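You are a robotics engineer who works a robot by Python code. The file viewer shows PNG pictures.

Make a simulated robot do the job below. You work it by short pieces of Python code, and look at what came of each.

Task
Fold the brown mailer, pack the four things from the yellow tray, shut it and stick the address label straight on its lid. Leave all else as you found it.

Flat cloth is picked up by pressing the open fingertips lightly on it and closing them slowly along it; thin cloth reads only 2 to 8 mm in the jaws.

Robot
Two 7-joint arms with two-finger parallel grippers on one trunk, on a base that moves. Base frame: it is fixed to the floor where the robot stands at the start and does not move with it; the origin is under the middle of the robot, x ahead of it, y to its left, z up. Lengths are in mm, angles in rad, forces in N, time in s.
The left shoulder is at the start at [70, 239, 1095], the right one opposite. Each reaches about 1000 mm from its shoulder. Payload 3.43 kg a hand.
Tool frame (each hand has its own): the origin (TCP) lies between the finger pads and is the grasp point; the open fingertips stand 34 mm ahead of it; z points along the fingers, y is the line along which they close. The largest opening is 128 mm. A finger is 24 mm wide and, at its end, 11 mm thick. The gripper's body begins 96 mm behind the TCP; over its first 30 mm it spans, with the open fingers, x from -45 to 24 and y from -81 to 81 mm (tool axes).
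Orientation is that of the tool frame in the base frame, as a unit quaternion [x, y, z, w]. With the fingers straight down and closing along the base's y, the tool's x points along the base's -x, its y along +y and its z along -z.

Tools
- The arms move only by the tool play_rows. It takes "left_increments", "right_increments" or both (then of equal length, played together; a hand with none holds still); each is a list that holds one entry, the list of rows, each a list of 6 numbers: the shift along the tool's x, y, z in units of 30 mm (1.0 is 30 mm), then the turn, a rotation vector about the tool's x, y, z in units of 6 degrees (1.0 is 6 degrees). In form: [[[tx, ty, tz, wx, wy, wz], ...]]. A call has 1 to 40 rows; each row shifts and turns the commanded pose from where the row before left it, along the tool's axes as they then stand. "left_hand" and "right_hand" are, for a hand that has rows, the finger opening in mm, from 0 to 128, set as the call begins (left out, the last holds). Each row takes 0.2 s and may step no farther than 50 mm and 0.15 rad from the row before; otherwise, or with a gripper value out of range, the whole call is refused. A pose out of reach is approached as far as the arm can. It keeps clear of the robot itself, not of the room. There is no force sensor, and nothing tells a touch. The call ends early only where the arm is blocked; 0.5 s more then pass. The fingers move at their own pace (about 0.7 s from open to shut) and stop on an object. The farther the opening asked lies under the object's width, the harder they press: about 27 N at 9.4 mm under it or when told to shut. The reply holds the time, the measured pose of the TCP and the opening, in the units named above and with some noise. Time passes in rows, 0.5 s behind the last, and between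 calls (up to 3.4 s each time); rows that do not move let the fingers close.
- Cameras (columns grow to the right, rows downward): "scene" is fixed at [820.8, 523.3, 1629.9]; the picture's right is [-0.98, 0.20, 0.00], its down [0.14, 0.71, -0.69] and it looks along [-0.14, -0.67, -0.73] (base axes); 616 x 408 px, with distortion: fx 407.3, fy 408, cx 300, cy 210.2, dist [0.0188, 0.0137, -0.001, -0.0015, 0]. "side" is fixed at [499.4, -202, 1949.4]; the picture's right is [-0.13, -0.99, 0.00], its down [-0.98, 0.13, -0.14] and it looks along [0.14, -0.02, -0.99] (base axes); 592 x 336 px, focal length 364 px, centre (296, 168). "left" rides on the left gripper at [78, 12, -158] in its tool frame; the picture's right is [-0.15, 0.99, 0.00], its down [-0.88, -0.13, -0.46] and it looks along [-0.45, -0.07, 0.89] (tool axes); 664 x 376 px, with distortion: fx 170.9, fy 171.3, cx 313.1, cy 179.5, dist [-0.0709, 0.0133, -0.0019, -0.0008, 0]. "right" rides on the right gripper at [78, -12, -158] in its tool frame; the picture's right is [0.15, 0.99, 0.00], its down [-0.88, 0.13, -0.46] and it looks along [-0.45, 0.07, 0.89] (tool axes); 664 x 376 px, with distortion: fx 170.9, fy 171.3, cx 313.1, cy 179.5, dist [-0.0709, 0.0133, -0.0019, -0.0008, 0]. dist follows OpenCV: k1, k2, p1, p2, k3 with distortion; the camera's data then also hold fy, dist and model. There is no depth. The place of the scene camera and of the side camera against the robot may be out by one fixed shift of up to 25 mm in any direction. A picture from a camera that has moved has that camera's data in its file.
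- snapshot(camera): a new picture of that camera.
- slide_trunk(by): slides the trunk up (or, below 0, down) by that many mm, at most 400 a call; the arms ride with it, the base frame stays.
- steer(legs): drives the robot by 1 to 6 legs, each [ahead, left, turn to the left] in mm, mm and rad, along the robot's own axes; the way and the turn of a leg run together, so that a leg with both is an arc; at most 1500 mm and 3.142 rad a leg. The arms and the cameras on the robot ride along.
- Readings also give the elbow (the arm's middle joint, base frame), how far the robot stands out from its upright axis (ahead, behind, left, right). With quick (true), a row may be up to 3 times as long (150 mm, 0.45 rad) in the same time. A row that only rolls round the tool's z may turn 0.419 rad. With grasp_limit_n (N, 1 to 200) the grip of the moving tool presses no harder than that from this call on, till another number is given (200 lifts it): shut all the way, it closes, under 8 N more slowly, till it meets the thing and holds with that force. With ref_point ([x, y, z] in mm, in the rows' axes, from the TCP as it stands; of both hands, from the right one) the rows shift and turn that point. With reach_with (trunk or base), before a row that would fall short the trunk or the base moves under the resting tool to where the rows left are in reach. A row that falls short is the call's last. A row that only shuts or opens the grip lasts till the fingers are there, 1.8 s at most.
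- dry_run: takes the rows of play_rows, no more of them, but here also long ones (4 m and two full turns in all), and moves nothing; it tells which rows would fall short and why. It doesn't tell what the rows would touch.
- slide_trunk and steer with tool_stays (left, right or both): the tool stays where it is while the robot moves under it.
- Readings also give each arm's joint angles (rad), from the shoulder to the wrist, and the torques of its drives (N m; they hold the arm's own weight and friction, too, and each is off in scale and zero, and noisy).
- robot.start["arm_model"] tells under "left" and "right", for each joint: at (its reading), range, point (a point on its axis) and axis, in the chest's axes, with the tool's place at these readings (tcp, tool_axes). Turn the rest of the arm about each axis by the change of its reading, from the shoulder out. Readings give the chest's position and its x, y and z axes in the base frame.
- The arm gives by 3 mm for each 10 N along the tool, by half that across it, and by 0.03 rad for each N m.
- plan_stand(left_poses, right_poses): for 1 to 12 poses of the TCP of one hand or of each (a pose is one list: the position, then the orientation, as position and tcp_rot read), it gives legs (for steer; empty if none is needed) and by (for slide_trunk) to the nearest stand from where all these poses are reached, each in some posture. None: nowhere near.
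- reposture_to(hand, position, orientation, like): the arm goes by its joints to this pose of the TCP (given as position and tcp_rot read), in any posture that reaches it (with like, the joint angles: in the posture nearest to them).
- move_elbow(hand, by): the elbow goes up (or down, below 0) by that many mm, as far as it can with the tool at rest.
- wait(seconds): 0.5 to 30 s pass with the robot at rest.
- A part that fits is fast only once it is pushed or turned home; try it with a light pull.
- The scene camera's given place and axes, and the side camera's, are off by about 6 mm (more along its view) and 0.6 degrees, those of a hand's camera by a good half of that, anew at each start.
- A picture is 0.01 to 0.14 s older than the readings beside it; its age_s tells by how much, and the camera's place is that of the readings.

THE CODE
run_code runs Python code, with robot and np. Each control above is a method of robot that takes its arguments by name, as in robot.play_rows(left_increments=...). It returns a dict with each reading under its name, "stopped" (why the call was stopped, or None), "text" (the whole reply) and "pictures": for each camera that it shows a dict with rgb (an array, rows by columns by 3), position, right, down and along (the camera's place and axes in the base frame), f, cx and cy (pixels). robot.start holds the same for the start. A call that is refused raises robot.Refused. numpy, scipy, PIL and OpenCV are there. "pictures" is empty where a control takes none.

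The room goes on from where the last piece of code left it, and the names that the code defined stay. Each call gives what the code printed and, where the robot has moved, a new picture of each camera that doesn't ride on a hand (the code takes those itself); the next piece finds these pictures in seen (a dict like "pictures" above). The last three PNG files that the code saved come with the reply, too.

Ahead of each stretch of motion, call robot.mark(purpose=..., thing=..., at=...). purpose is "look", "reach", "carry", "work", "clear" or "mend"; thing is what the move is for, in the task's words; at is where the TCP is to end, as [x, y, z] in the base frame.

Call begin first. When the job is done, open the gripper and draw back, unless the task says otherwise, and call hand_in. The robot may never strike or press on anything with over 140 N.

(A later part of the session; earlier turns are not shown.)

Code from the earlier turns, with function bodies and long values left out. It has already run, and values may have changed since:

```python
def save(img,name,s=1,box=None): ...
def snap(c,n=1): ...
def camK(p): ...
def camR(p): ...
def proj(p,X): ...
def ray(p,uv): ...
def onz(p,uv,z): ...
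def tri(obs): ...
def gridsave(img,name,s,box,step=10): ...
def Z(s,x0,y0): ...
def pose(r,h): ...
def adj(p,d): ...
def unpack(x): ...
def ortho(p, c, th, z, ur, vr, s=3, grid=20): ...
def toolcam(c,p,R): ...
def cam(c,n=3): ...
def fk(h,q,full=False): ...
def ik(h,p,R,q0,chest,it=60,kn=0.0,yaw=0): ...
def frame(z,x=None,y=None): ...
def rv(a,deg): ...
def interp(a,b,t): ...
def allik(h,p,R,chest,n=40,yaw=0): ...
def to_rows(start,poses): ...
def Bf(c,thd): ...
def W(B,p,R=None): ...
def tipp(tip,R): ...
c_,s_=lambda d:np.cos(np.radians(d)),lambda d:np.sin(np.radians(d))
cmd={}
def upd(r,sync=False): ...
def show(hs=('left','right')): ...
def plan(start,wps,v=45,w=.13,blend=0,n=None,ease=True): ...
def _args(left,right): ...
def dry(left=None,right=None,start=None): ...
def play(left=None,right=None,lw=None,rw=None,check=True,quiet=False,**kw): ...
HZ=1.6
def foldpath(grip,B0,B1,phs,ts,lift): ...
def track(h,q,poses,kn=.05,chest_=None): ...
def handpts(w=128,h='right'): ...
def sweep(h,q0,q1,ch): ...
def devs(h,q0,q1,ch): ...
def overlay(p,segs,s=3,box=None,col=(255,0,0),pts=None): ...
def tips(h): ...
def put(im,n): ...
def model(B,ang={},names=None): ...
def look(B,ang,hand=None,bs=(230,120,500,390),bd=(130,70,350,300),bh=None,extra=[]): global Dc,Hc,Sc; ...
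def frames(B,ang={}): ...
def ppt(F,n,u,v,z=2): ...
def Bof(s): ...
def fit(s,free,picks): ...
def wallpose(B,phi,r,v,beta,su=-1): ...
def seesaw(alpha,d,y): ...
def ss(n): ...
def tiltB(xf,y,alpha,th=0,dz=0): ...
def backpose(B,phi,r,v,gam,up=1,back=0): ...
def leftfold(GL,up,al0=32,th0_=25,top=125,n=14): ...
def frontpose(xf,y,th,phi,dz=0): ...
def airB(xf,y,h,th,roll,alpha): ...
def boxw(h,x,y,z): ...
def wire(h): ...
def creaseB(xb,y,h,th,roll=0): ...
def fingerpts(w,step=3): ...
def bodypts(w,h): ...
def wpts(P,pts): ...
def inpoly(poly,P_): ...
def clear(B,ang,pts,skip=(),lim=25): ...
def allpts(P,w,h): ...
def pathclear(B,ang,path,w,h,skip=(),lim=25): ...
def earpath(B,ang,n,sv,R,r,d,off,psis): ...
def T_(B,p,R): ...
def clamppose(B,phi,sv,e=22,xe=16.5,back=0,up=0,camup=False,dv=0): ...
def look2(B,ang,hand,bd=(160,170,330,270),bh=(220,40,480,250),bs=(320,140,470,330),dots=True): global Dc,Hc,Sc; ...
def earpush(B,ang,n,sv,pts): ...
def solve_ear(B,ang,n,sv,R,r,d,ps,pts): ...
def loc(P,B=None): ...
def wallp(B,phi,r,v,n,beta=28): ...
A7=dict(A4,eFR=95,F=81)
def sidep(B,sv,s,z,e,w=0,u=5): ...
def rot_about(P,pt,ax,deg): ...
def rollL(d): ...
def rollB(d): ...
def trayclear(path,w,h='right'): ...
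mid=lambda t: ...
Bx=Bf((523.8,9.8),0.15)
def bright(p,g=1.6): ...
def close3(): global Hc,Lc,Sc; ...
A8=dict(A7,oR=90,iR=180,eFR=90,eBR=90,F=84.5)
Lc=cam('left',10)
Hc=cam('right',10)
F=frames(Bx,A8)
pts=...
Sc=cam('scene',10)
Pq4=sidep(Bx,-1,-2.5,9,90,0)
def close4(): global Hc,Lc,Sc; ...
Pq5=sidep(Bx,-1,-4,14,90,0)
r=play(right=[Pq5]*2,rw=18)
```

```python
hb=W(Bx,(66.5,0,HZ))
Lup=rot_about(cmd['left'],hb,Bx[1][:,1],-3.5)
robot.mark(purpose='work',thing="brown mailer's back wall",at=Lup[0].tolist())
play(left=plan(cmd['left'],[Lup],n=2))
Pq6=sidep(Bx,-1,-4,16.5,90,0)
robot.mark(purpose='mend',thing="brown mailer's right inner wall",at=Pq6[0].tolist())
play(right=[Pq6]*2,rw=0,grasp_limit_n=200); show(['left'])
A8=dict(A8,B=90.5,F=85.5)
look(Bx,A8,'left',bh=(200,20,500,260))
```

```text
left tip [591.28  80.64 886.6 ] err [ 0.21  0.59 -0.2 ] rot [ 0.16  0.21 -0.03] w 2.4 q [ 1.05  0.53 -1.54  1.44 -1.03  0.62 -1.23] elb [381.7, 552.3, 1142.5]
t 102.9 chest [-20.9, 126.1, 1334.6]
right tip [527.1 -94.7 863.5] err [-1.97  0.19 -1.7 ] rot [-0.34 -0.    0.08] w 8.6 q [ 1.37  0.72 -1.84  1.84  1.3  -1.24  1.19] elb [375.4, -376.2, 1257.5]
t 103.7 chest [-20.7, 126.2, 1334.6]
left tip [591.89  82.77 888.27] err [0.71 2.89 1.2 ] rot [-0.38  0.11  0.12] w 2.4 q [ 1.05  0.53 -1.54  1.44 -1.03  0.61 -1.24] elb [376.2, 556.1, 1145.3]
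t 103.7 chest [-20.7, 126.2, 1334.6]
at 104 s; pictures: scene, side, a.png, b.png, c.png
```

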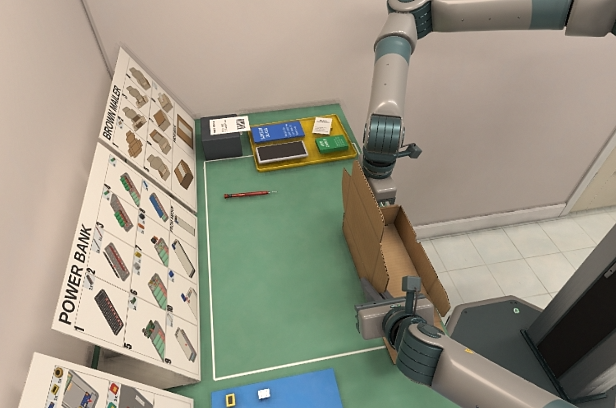

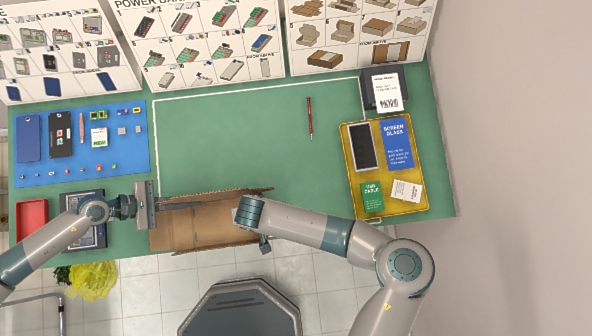

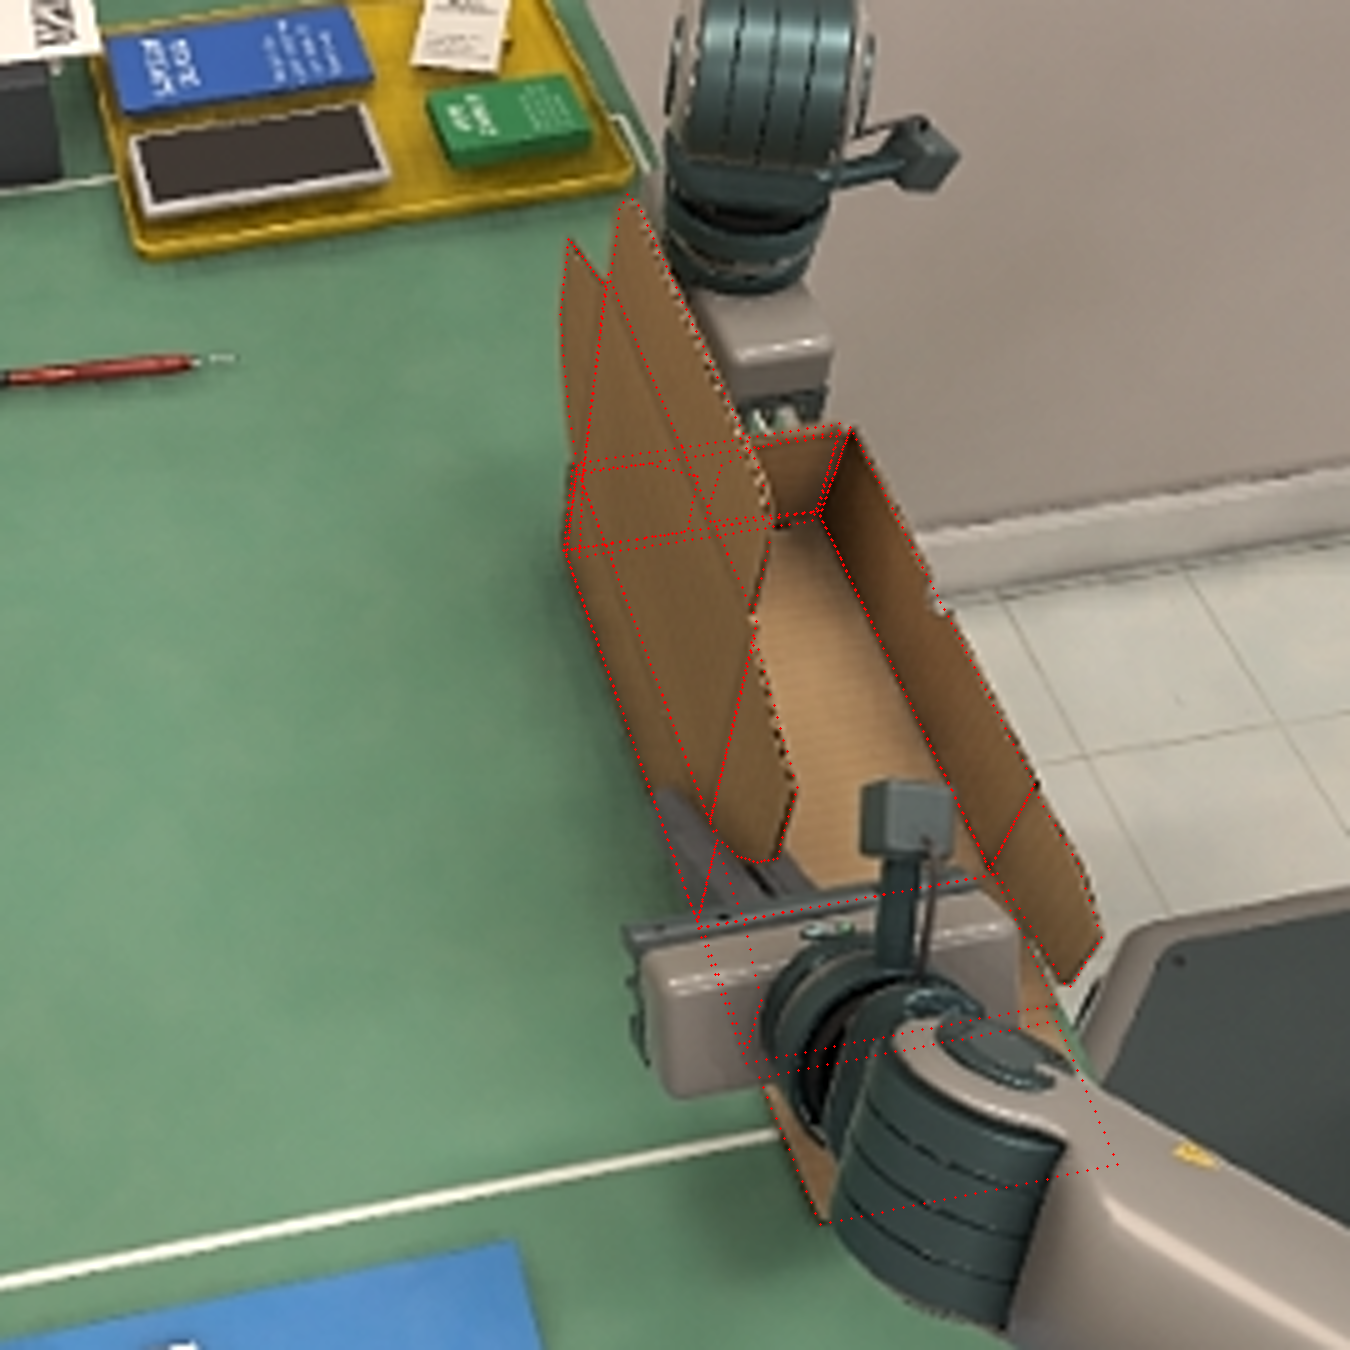

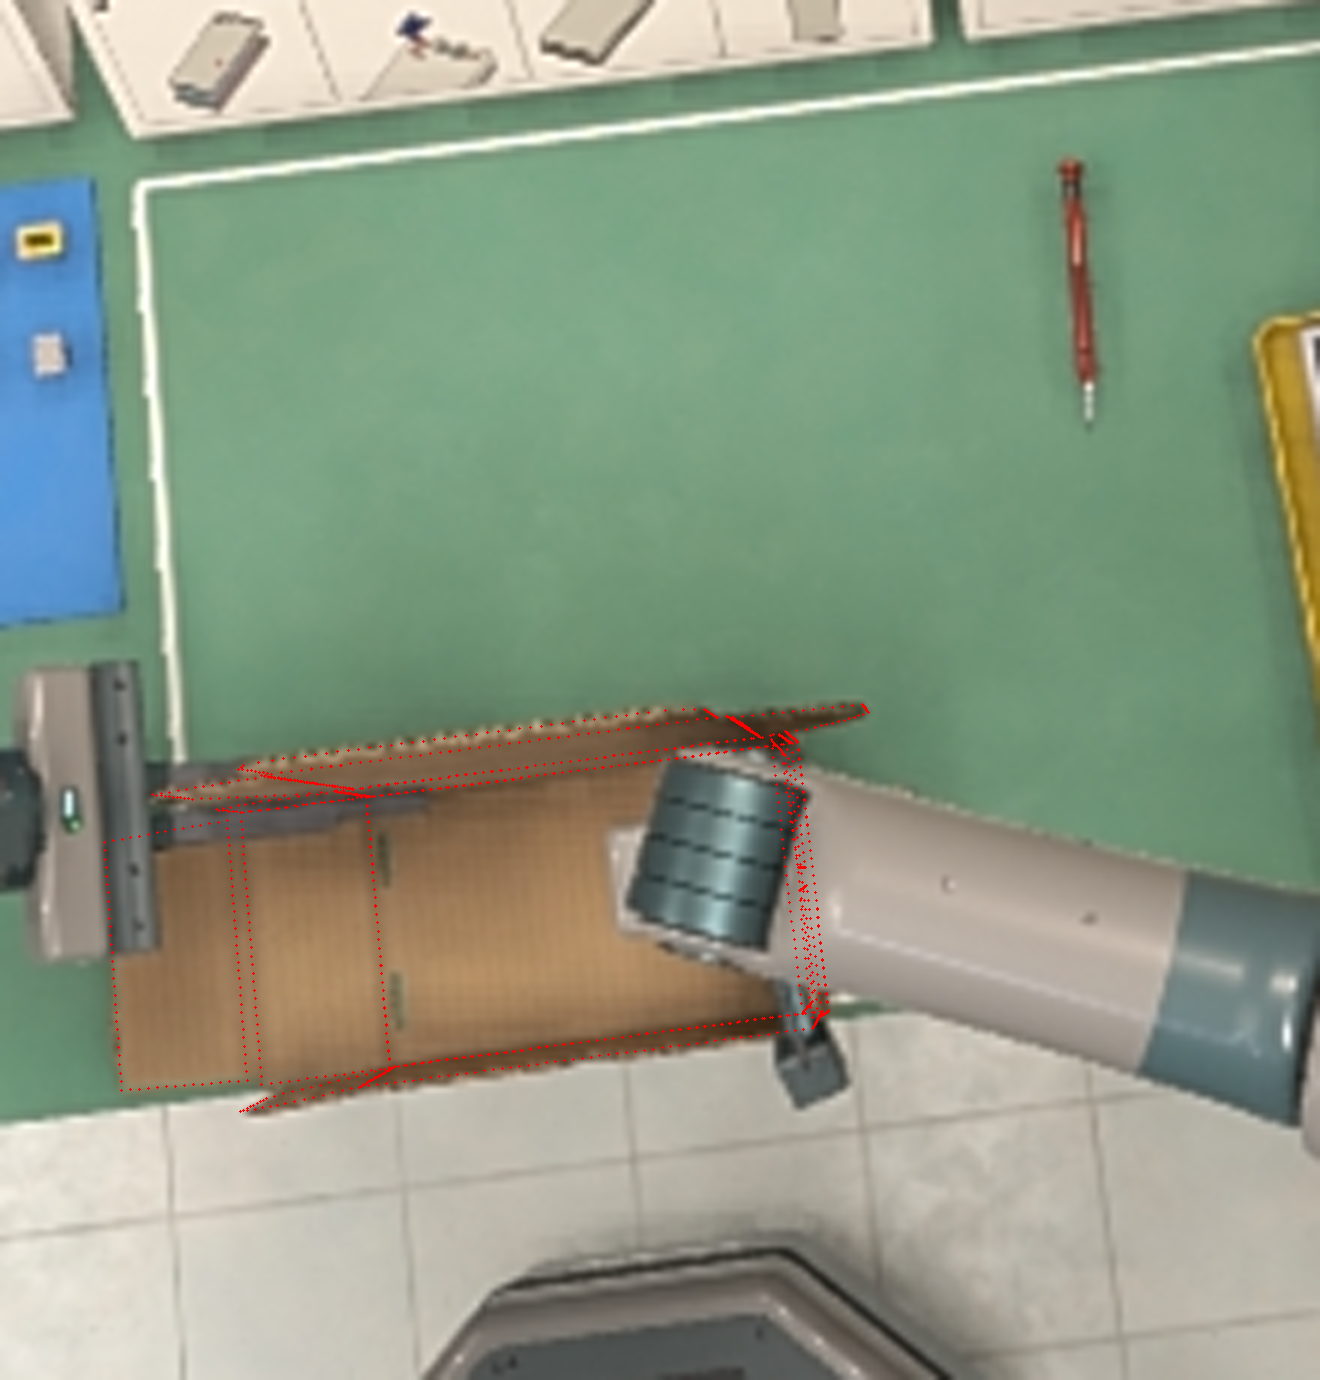

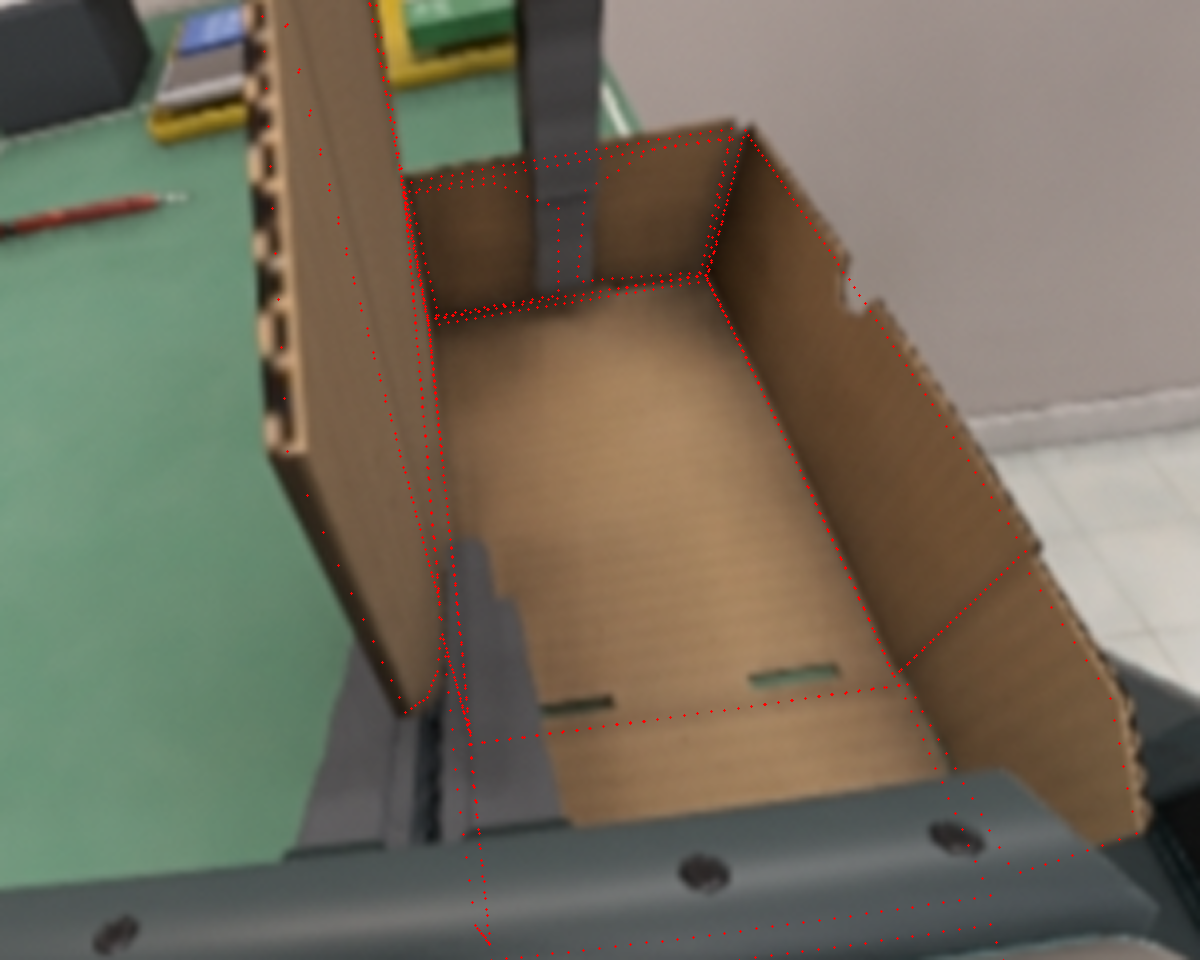

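```python
print(loc(cmd['left']),cmd['left'][1].round(2))
def backp(B,phi,r,v,n,gam=33):
    P=backpose(B,phi,r,v,gam); return (P[0]+n*P[1][:,1],P[1])
w=56
sw=[(-16,158),(8,147),(22,136),(32,120),(35,104),(35,86),(32,68)]
SB=[backp(Bx,90,24,v,ni-w/2) for ni,v in sw]
b1=plan(cmd['left'],[backp(Bx,90,58,135,-4),backp(Bx,90,62,178,-22),backp(Bx,90,45,178,-44),SB[0]],v=36,blend=1)
b2=plan(SB[0],SB[1:],v=18,blend=1)
inner=fingerpts(w,2); inner=inner[inner[:,1]>0]
for P in b1: print(loc(P),clear(Bx,A8,allpts(P,w,'left')))
for P in b2: print(loc(P),earpush(Bx,A8,'B',1,wpts(P,inner)),clear(Bx,A8,allpts(P,w,'left'),skip=('eBL',)))
print(dry(left=b1+b2))
```

```text
[67.5 70.  38.2] [[-0.01 -1.    0.  ]
 [-0.54 -0.   -0.84]
 [ 0.84 -0.01 -0.54]]
[68.  80.2 41.5] {}
[ 68.9 100.9  48.4] {}
[ 71.5 131.8  57.8] {'eBL': 22.5}
[ 81.9 162.2  62.1] {'eBL': 13.4}
[104.  176.6  50.1] {'eBL': 9.5}
[110.5 165.4  33.4] {'eBL': 5.3, 'oL': 22.2, 'iL': 23.9, 'table': 23.3}
[110.5 158.   25.6] {'eBL': 5.1, 'oL': 14.6, 'iL': 20.7, 'table': 15.5}
[105.6 155.7  25.6] (1, 44, 34) {'oL': 13.9, 'iL': 20.7, 'table': 15.5}
[ 95.6 151.2  25.6] (16, 40, 34) {'oL': 13.9, 'iL': 23.0, 'table': 15.5}
[ 81.4 142.9  25.6] (40, 39, 34) {'oL': 13.9, 'table': 15.5}
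[ 69.8 131.4  25.6] (64, 40, 34) {'oL': 13.9, 'table': 15.5}
[ 62.3 116.8  25.6] (86, 43, 34) {'base': 20.4, 'B': 24.5, 'oL': 13.9, 'table': 15.5}
[ 59.7 100.7  25.6] (111, 36, 34) {'base': 13.9, 'B': 21.4, 'oL': 14.0, 'table': 15.5}
[60.  84.2 25.6] (131, 44, 34) {'base': 13.9, 'B': 21.7, 'dL': 24.9, 'oL': 21.4, 'table': 15.5}
[61.6 73.3 25.6] (142, 51, 34) {'base': 13.9, 'B': 23.2, 'dL': 20.4, 'table': 15.5}
[62.5 68.  25.6] (146, 54, 34) {'base': 13.9, 'B': 24.1, 'dL': 15.3, 'table': 15.5}
every row is in reach
at 104 s; pictures: scene, side
```

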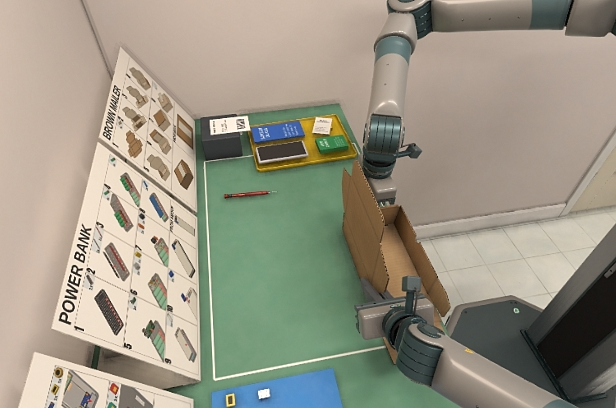

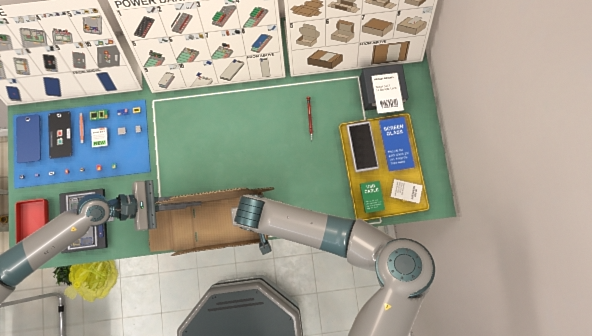

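```python
sw=[(-20,160),(8,147),(22,136),(32,120),(35,104),(35,86),(32,68)]
SB=[backp(Bx,90,24,v,ni-w/2) for ni,v in sw]
b1=plan(cmd['left'],[backp(Bx,90,58,135,-4),backp(Bx,90,64,184,-22),backp(Bx,90,45,184,-48),SB[0]],v=34,blend=1)
fine=[interp(a,b,t) for a,b in zip(b1[:-1],b1[1:]) for t in(0,.33,.67)]
print(pathclear(Bx,A8,fine,w,'left'))
Pq7=sidep(Bx,-1,-4,13,90,0)
robot.mark(purpose='reach',thing="brown mailer's back left ear",at=SB[0][0].tolist())
play(left=b1,right=[Pq7]*len(b1),lw=w)
look(Bx,A8,'left',bh=(200,20,500,260))
```

```text
{'B': 24.6, 'eBL': 8.3, 'dL': 24.8, 'oL': 18.2, 'iL': 21.9, 'table': 17.6}
left tip [637.86 172.68 875.39] err [-0.01  2.59  1.08] rot [-0.01 -0.33 -0.25] w 55.8 q [ 1.01  0.58 -1.42  1.22 -0.89  0.84 -1.49] elb [365.4, 570.4, 1140.4]
right tip [528.96 -93.7  861.7 ] err [0.03 0.99 0.  ] rot [-0.    0.23  0.08] w 8.6 q [ 1.36  0.72 -1.84  1.83  1.3  -1.23  1.18] elb [377.5, -374.1, 1255.3]
t 106.5 chest [-20.6, 125.9, 1335.3]
at 106 s; pictures: scene, side, a.png, b.png, c.png
```

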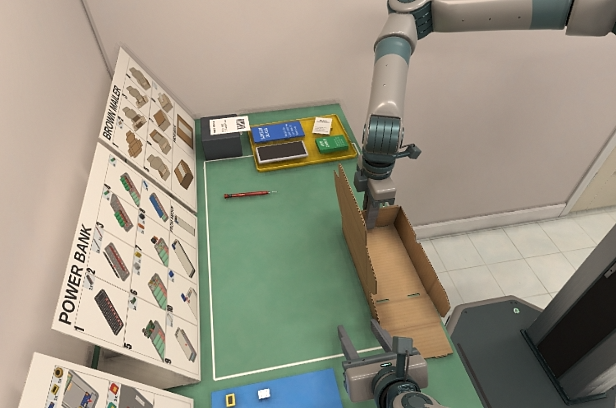

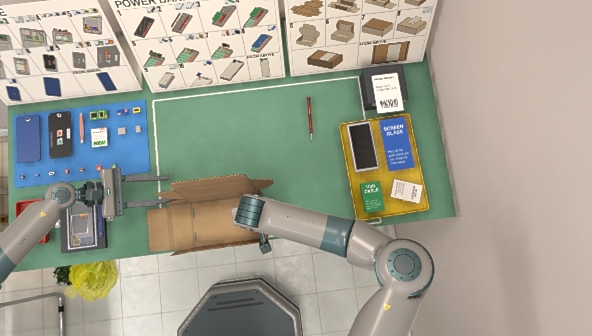

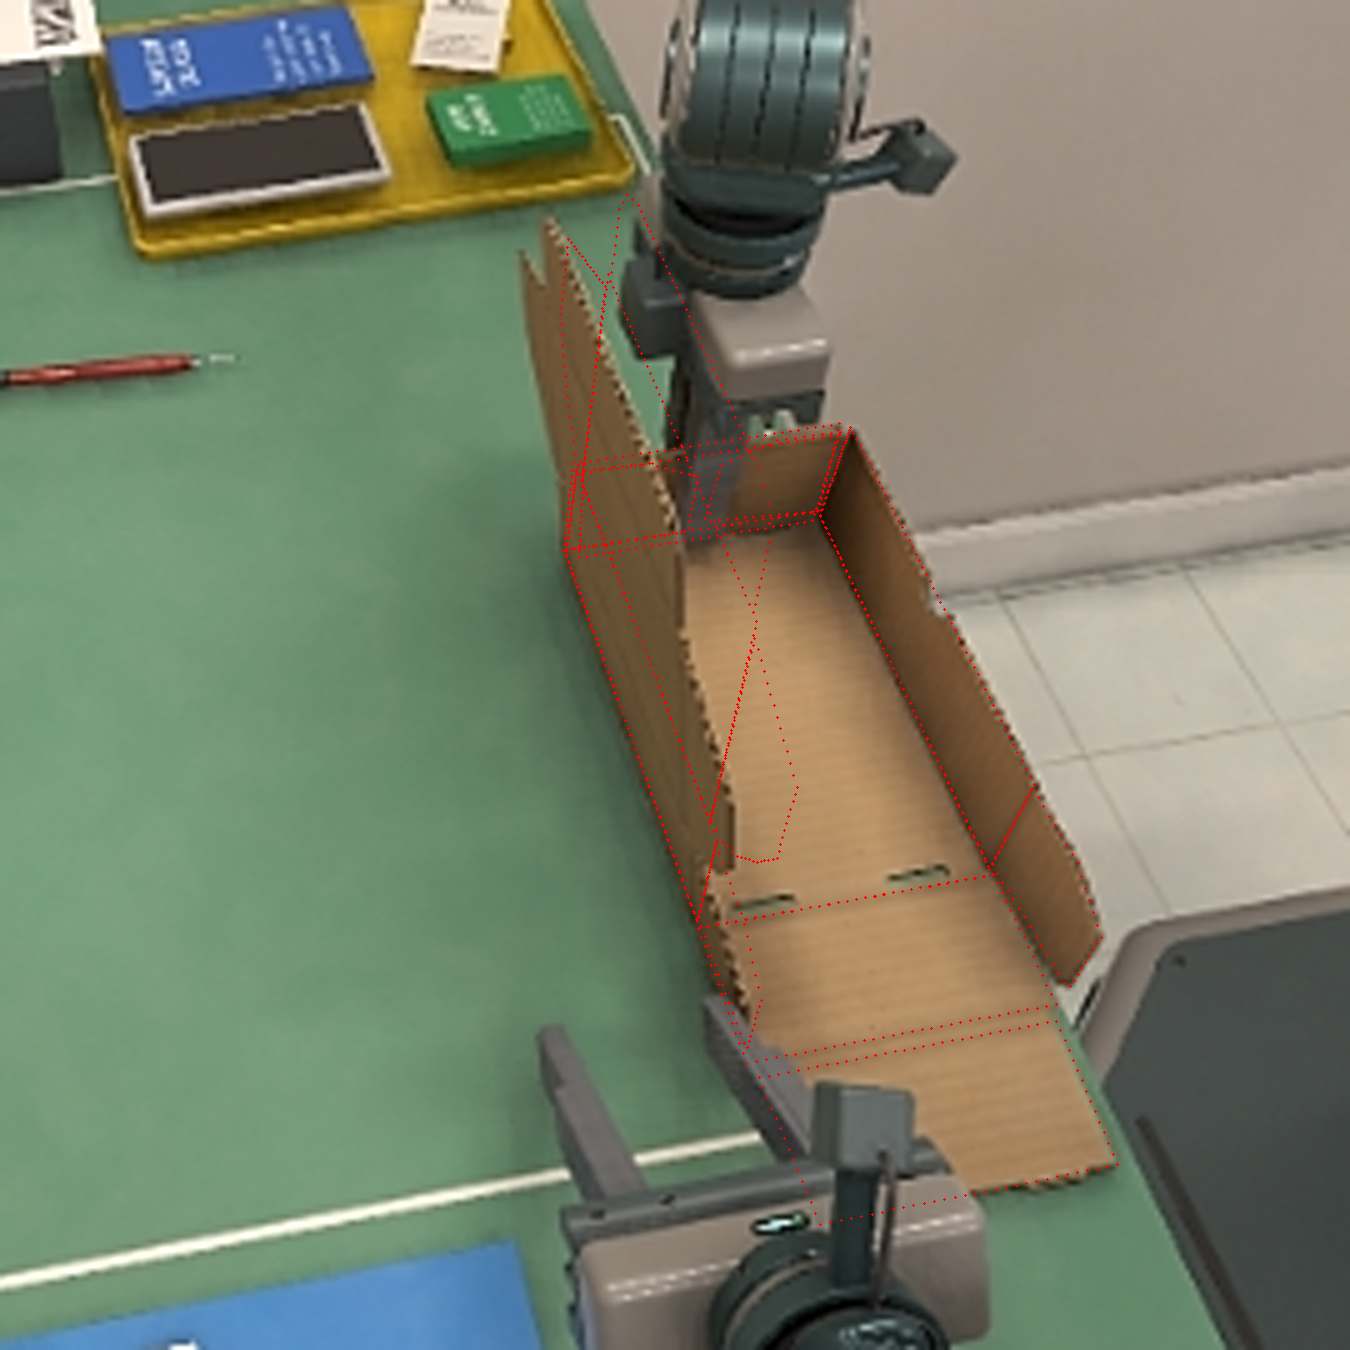

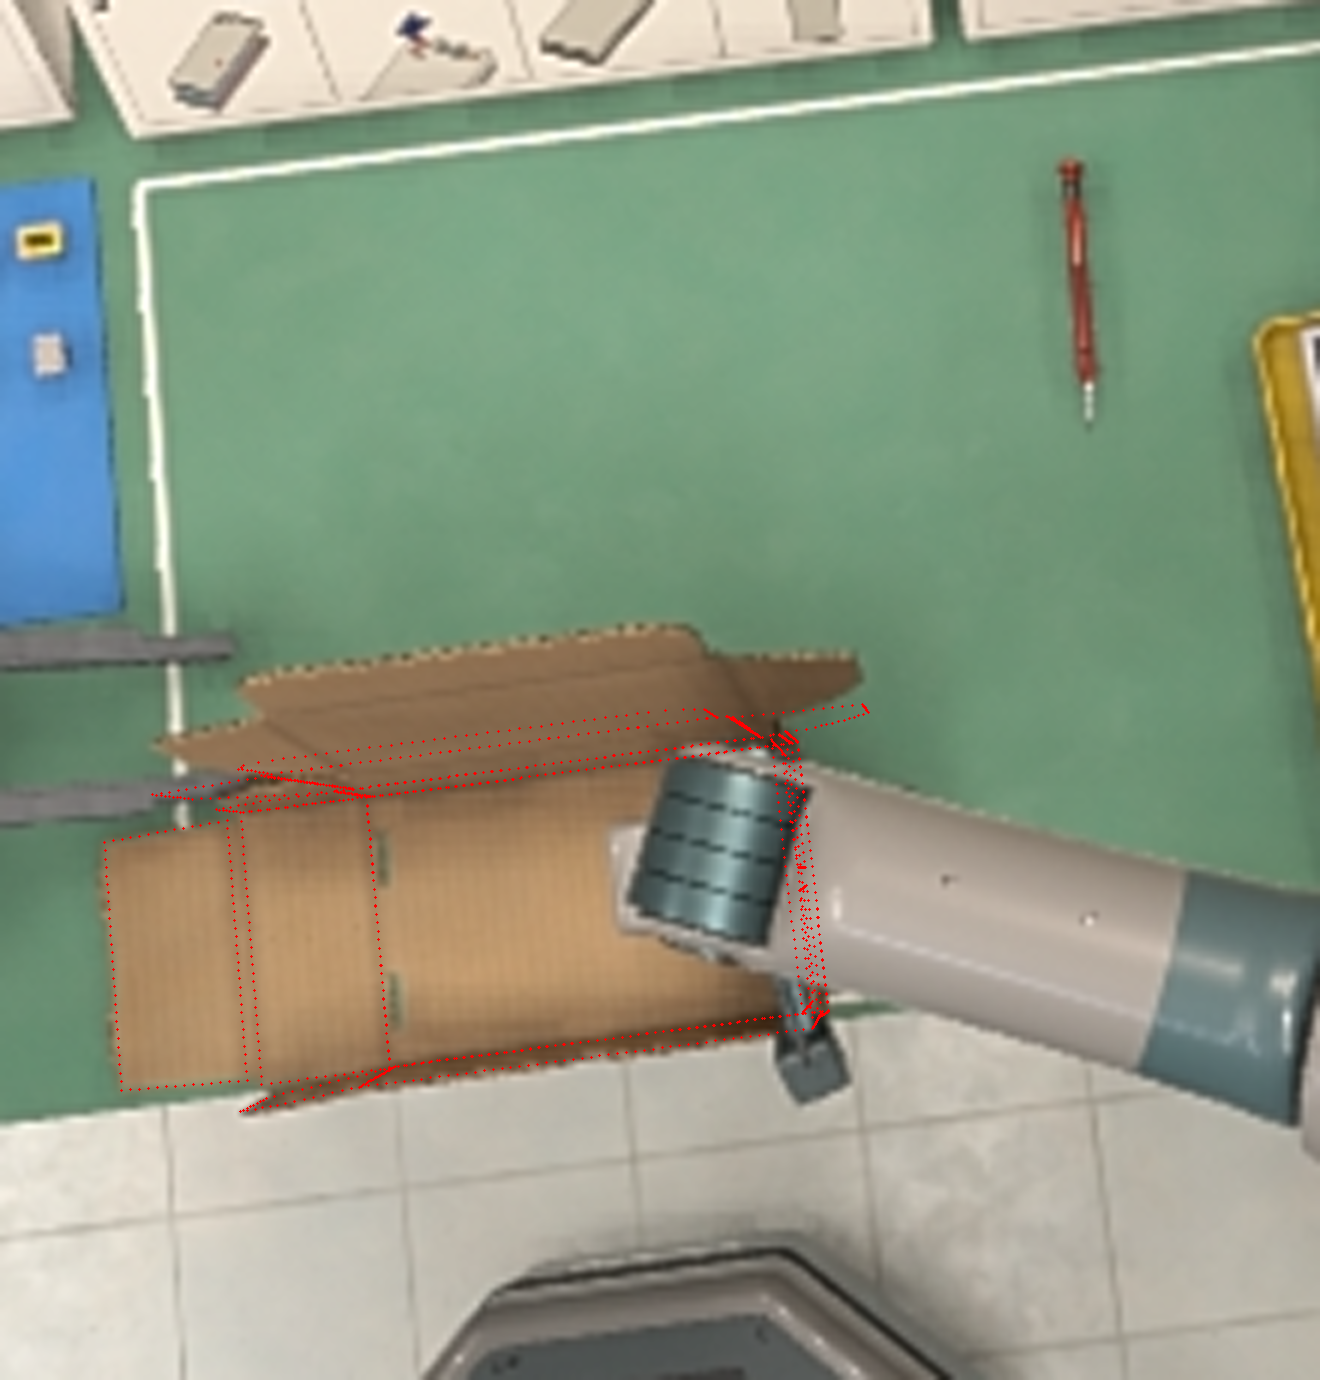

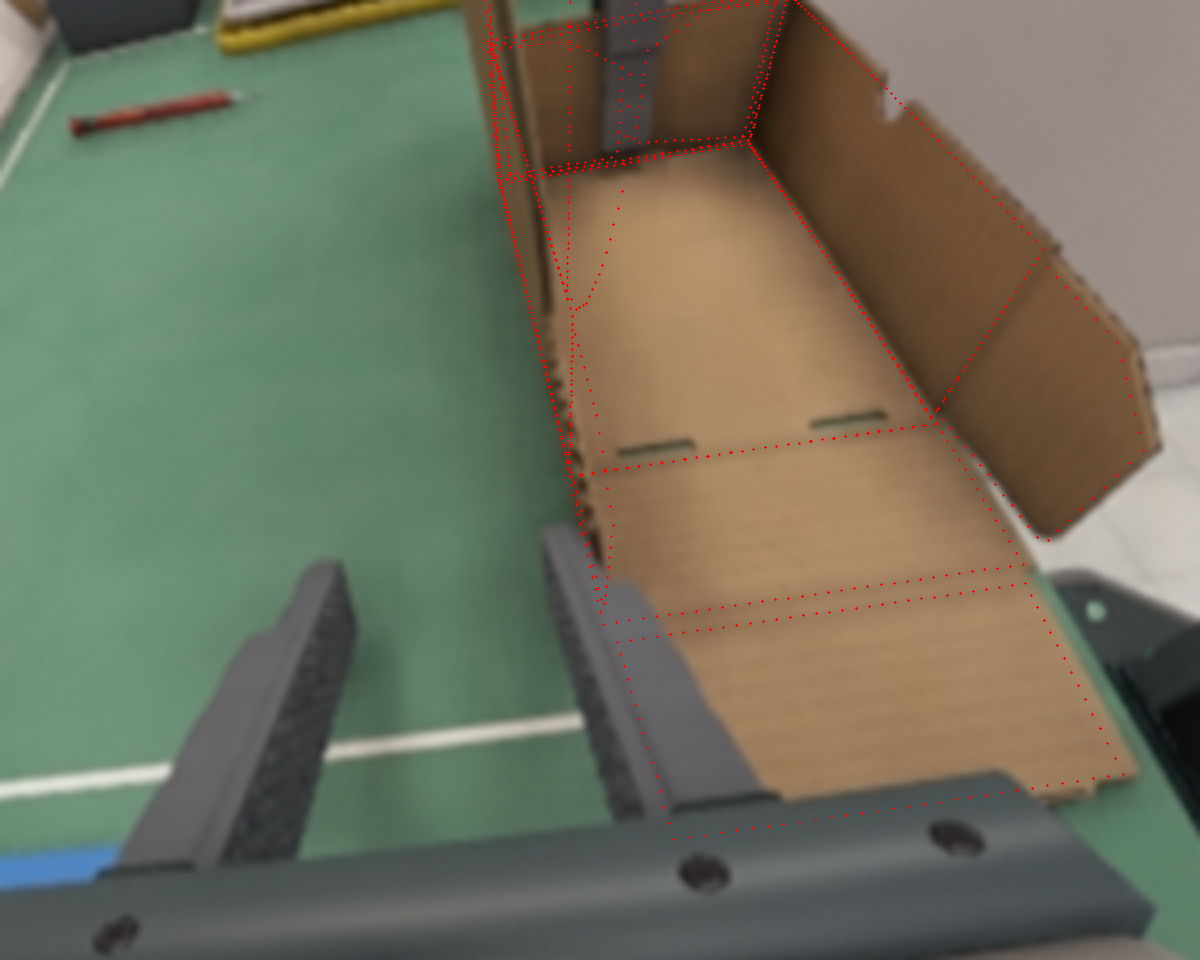

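```python
A9=dict(A8,B=82.7,F=84.8)
SB=[backp(Bx,85,24,v,ni-w/2) for ni,v in sw]
b2=plan(cmd['left'],SB[1:],v=18,blend=1)
for P in b2: print(loc(P),earpush(Bx,A9,'B',1,wpts(P,inner)),clear(Bx,A9,allpts(P,w,'left'),skip=('eBL',)))
robot.mark(purpose='work',thing="brown mailer's back left ear",at=SB[-1][0].tolist())
play(left=b2)
look(Bx,dict(A9,eBL=144),'left',bh=(200,20,500,260))
```

```text
[109.4 157.4  25.2] (3, 61, 44) {'oL': 14.6, 'iL': 20.9, 'table': 14.5}
[ 98.9 152.2  24.5] (17, 41, 34) {'oL': 14.6, 'iL': 23.0, 'table': 12.4}
[ 84.2 143.5  24.2] (40, 40, 33) {'oL': 15.0, 'table': 10.8}
[ 72.3 132.   25.2] (64, 42, 33) {'oL': 16.0, 'table': 11.8}
[ 64.6 117.4  25.9] (85, 45, 32) {'base': 22.7, 'B': 23.2, 'oL': 16.7, 'table': 12.4}
[ 61.8 101.   26.1] (109, 38, 33) {'base': 16.9, 'B': 19.5, 'oL': 16.9, 'table': 12.7}
[62.1 84.4 26.1] (130, 45, 33) {'base': 16.9, 'B': 19.4, 'lid': 23.7, 'dL': 21.9, 'oL': 23.7, 'table': 12.6}
[63.7 73.4 25.9] (140, 52, 33) {'base': 16.8, 'B': 20.7, 'lid': 22.1, 'dL': 20.1, 'table': 12.5}
[64.6 68.  25.9] (144, 55, 33) {'base': 16.7, 'B': 21.5, 'lid': 22.1, 'dL': 15.1, 'table': 12.4}
left tip [588.86  79.33 873.98] err [ 0.63  1.31 -0.5 ] rot [ 0.13 -0.32 -0.21] w 56.0 q [ 1.04  0.5  -1.55  1.37 -0.96  0.68 -1.25] elb [384.0, 542.5, 1142.6]
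t 109.3 chest [-21.9, 124.0, 1335.5]
at 109 s; pictures: scene, side, a.png, b.png, c.png
```

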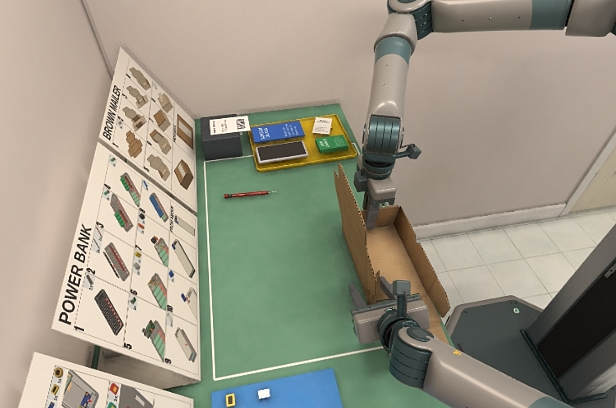

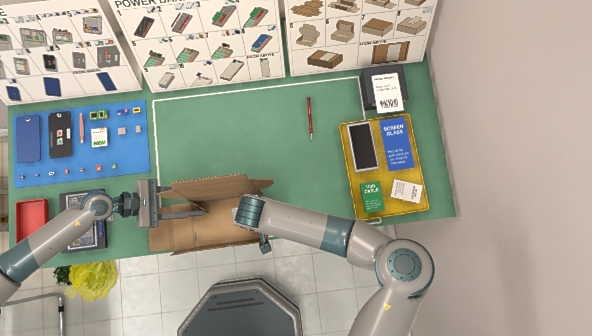

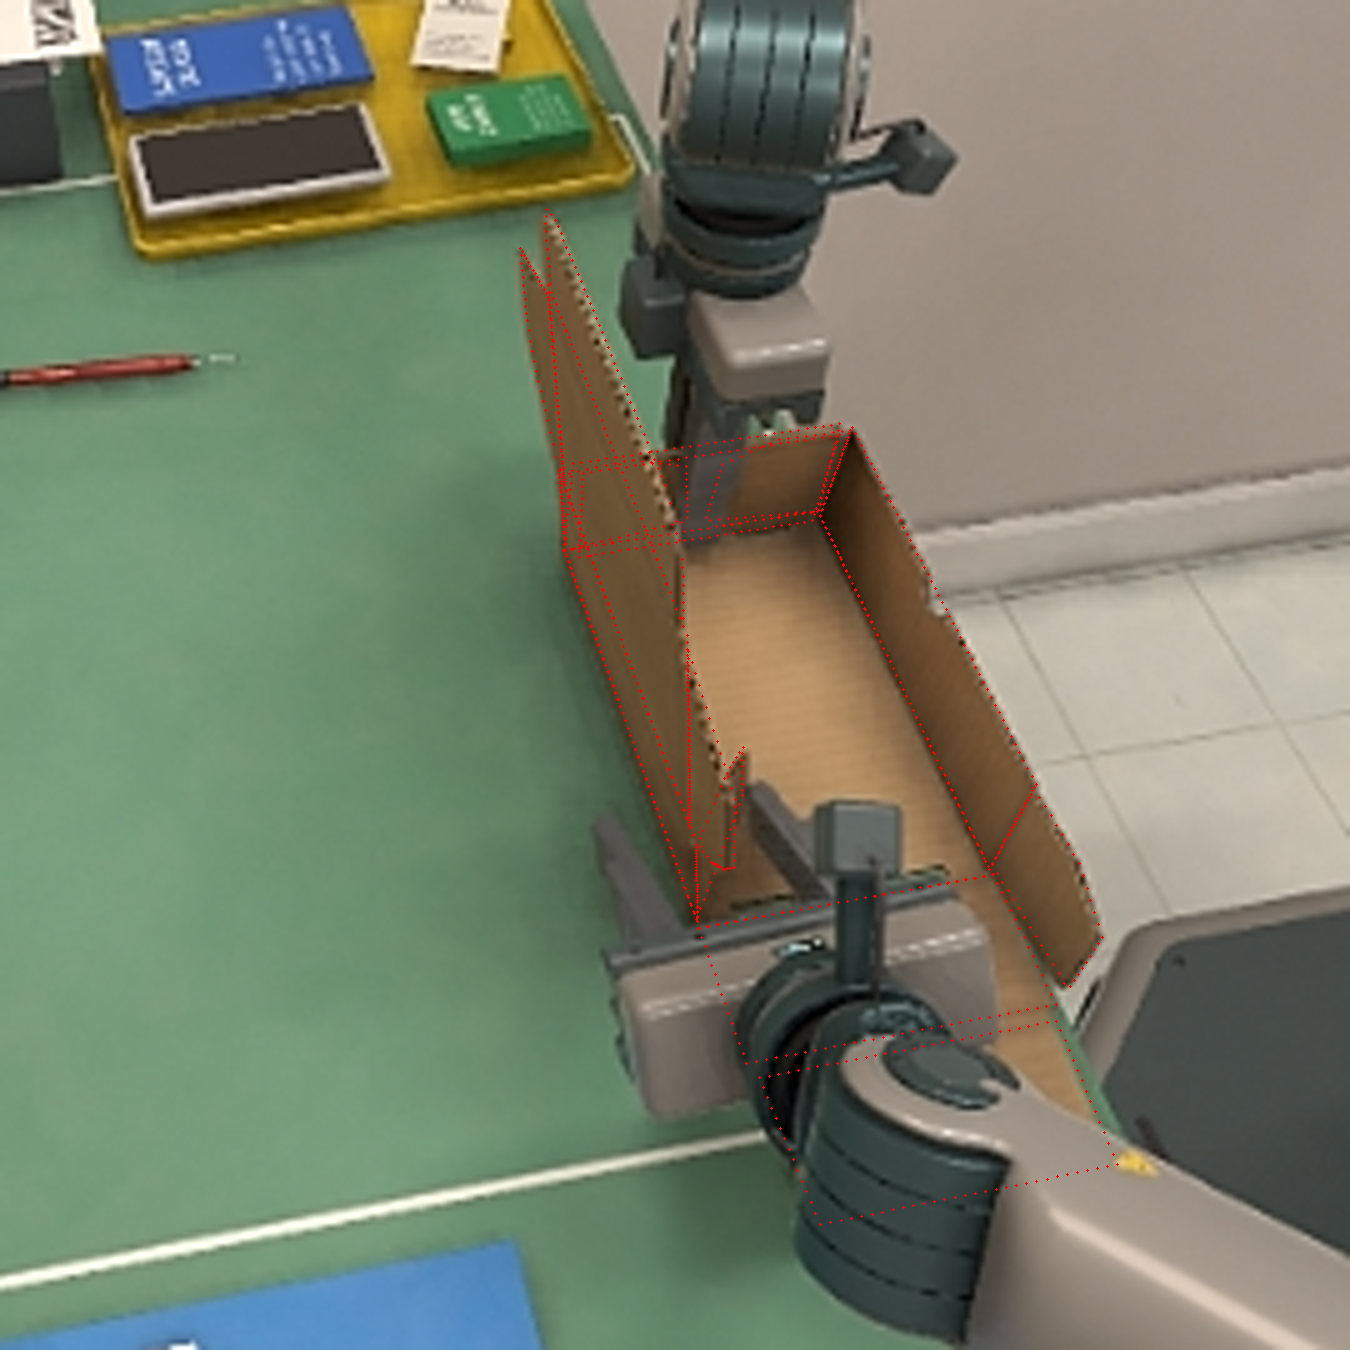

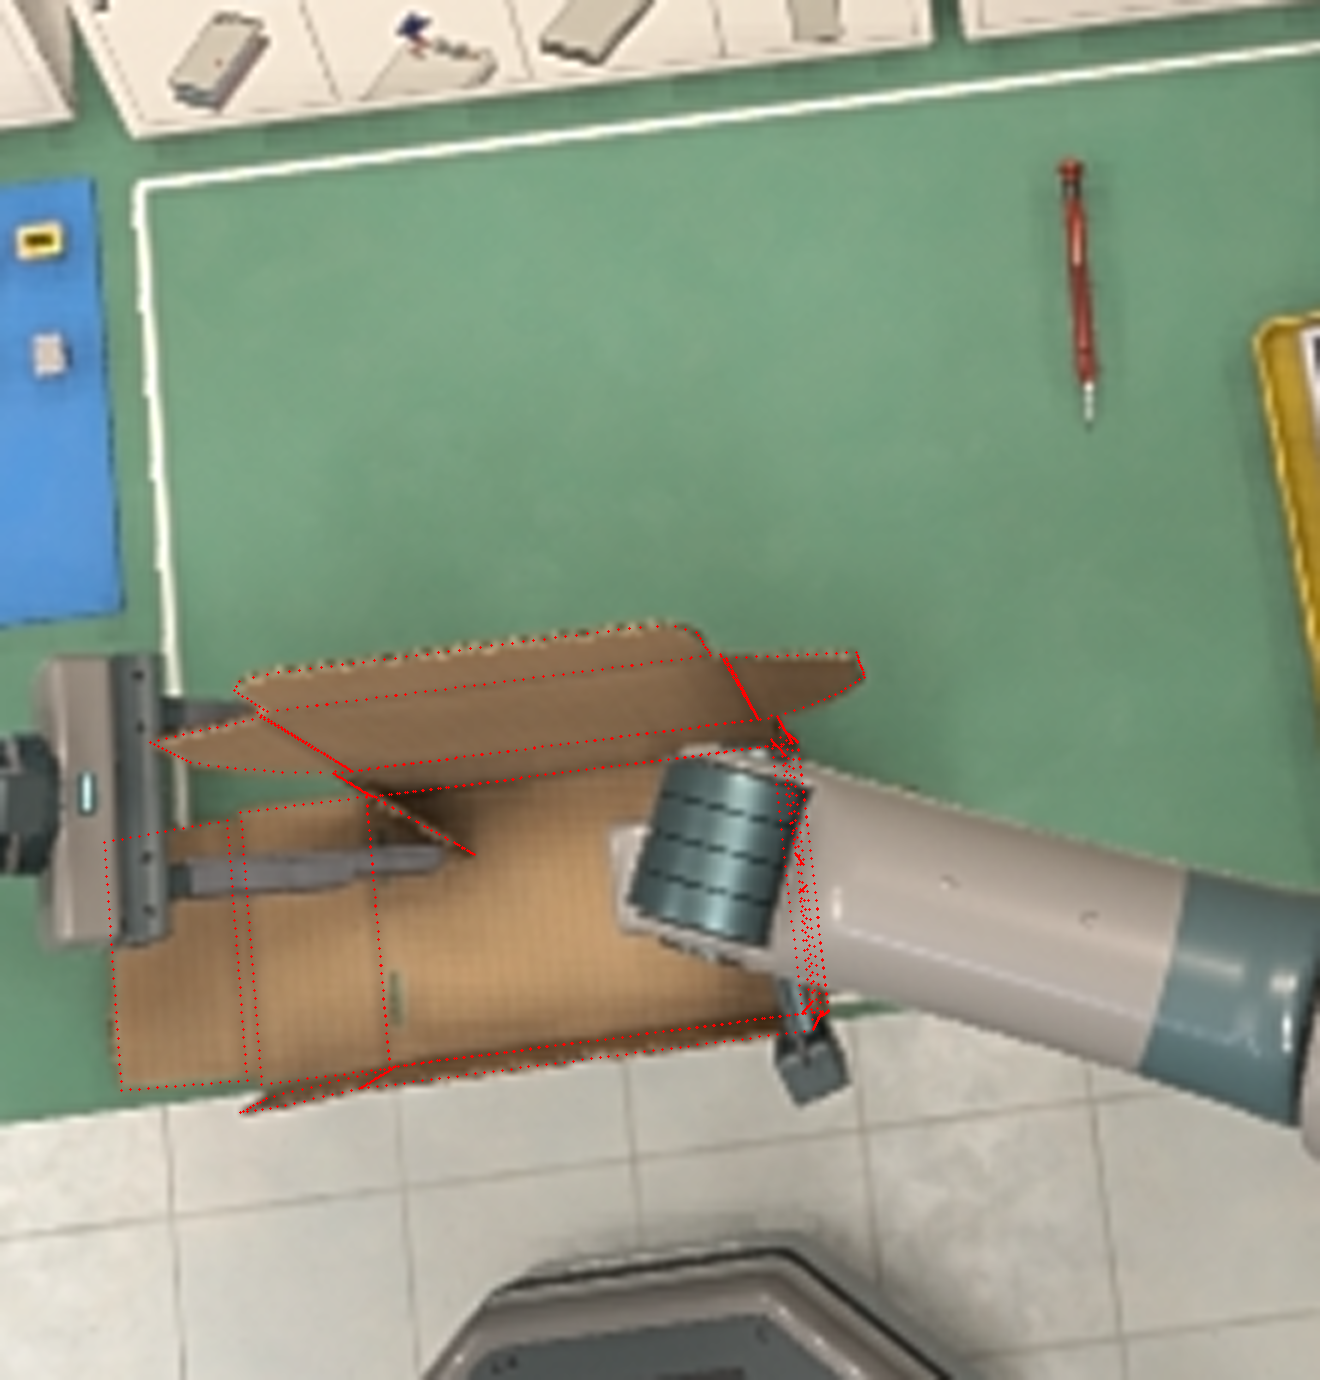

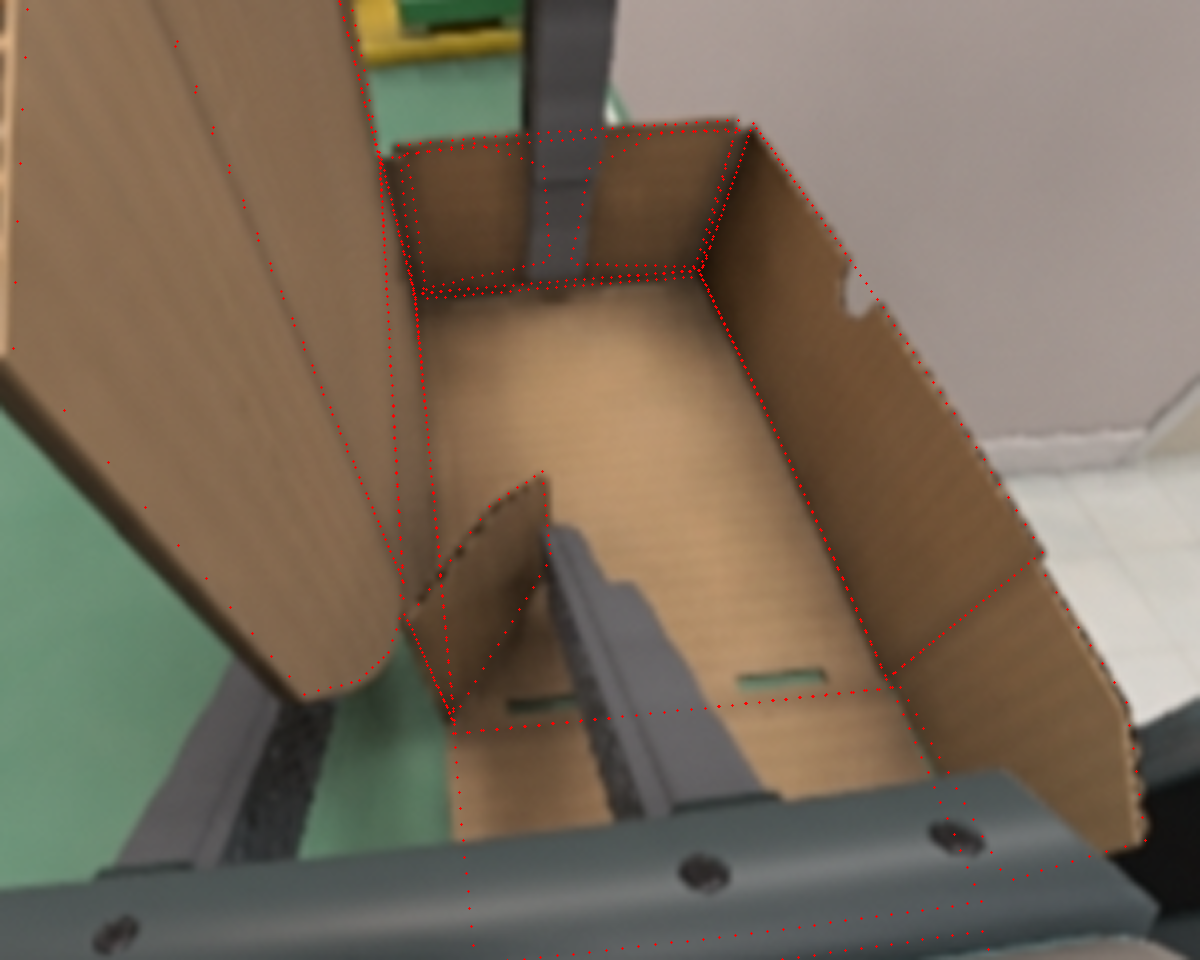

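```python
Pp=backp(Bx,85,24,68,3.5)
robot.mark(purpose='work',thing="brown mailer's back left ear",at=Pp[0].tolist())
play(left=[Pp]*2,lw=9)
az,el=30,44
zz=[c_(el)*s_(az),-c_(el)*c_(az),-s_(el)]
Rp=frame(zz,x=[0,0,1])
def low_corner(R,w=0):
    pts_=np.array([[x,y,34] for x in(-12,12) for y in(-11-w/2,11+w/2)])@R.T
    return pts_[np.argsort(pts_[:,2])]
print(low_corner(Rp)-34*Rp[:,2])
def hand_d(PL,wl,PR,wr):
    a=allpts(PL,wl,'left'); b=allpts(PR,wr,'right')
    from scipy.spatial import cKDTree
    d,i=cKDTree(b).query(a); j=d.argmin(); return round(d[j],1),np.round(Bx[1].T@(a[j]-Bx[0]))
for az,el in((30,44),(15,44),(0,40),(0,45),(45,45),(60,50),(80,50),(90,55)):
    R=frame([c_(el)*s_(az),-c_(el)*c_(az),-s_(el)],x=[0,0,1]); P=T_(Bx,(-38,-108,75),R)
    print(az,el,hand_d(P,0,cmd['right'],9),clear(Bx,A9,allpts(P,0,'left')),dry(left=plan(cmd['left'],[P]))[:60])
```

```text
left tip [589.11  80.39 875.04] err [0.43 2.41 0.54] rot [ 0.03  0.01 -0.1 ] w 9.1 q [ 1.04  0.5  -1.54  1.36 -0.96  0.68 -1.25] elb [385.6, 542.8, 1139.2]
t 111.2 chest [-21.9, 124.1, 1335.5]
[[  5.36  12.72  -8.63]
 [-13.69   1.72  -8.63]
 [ 13.69  -1.72   8.63]
 [ -5.36 -12.72   8.63]]
30 44 (np.float64(17.4), array([ -24., -110.,   84.])) {'F': 19.2, 'eFR': 3.9, 'oR': 2.8, 'iR': 1.9} every row is in reach
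15 44 (np.float64(17.1), array([-35., -55., 140.])) {'F': 21.2, 'eFR': 4.6, 'oR': 6.0, 'iR': 1.8} every row is in reach
0 40 (np.float64(3.2), array([-21., -44., 144.])) {'F': 23.2, 'eFR': 5.9, 'oR': 7.3, 'iR': 1.7} every row is in reach
0 45 (np.float64(3.4), array([-21., -55., 145.])) {'F': 23.3, 'eFR': 6.9, 'oR': 7.8, 'iR': 2.8} every row is in reach
45 45 (np.float64(17.5), array([ -24., -106.,   83.])) {'F': 17.9, 'eFR': 3.8, 'oR': 2.3, 'iR': 2.0} every row is in reach
60 50 (np.float64(13.3), array([-106.,  -92.,  190.])) {'F': 18.9, 'eFR': 5.0, 'oR': 2.7, 'iR': 3.3} every row is in reach
80 50 (np.float64(9.5), array([-104.,  -96.,  190.])) {'F': 21.1, 'eFR': 4.6, 'oR': 3.4, 'iR': 2.7} every row is in reach
90 55 (np.float64(3.1), array([-94., -98., 196.])) {'F': 22.2, 'eFR': 5.9, 'oR': 3.6, 'iR': 3.7} every row is in reach
at 111 s; pictures: scene, side
```

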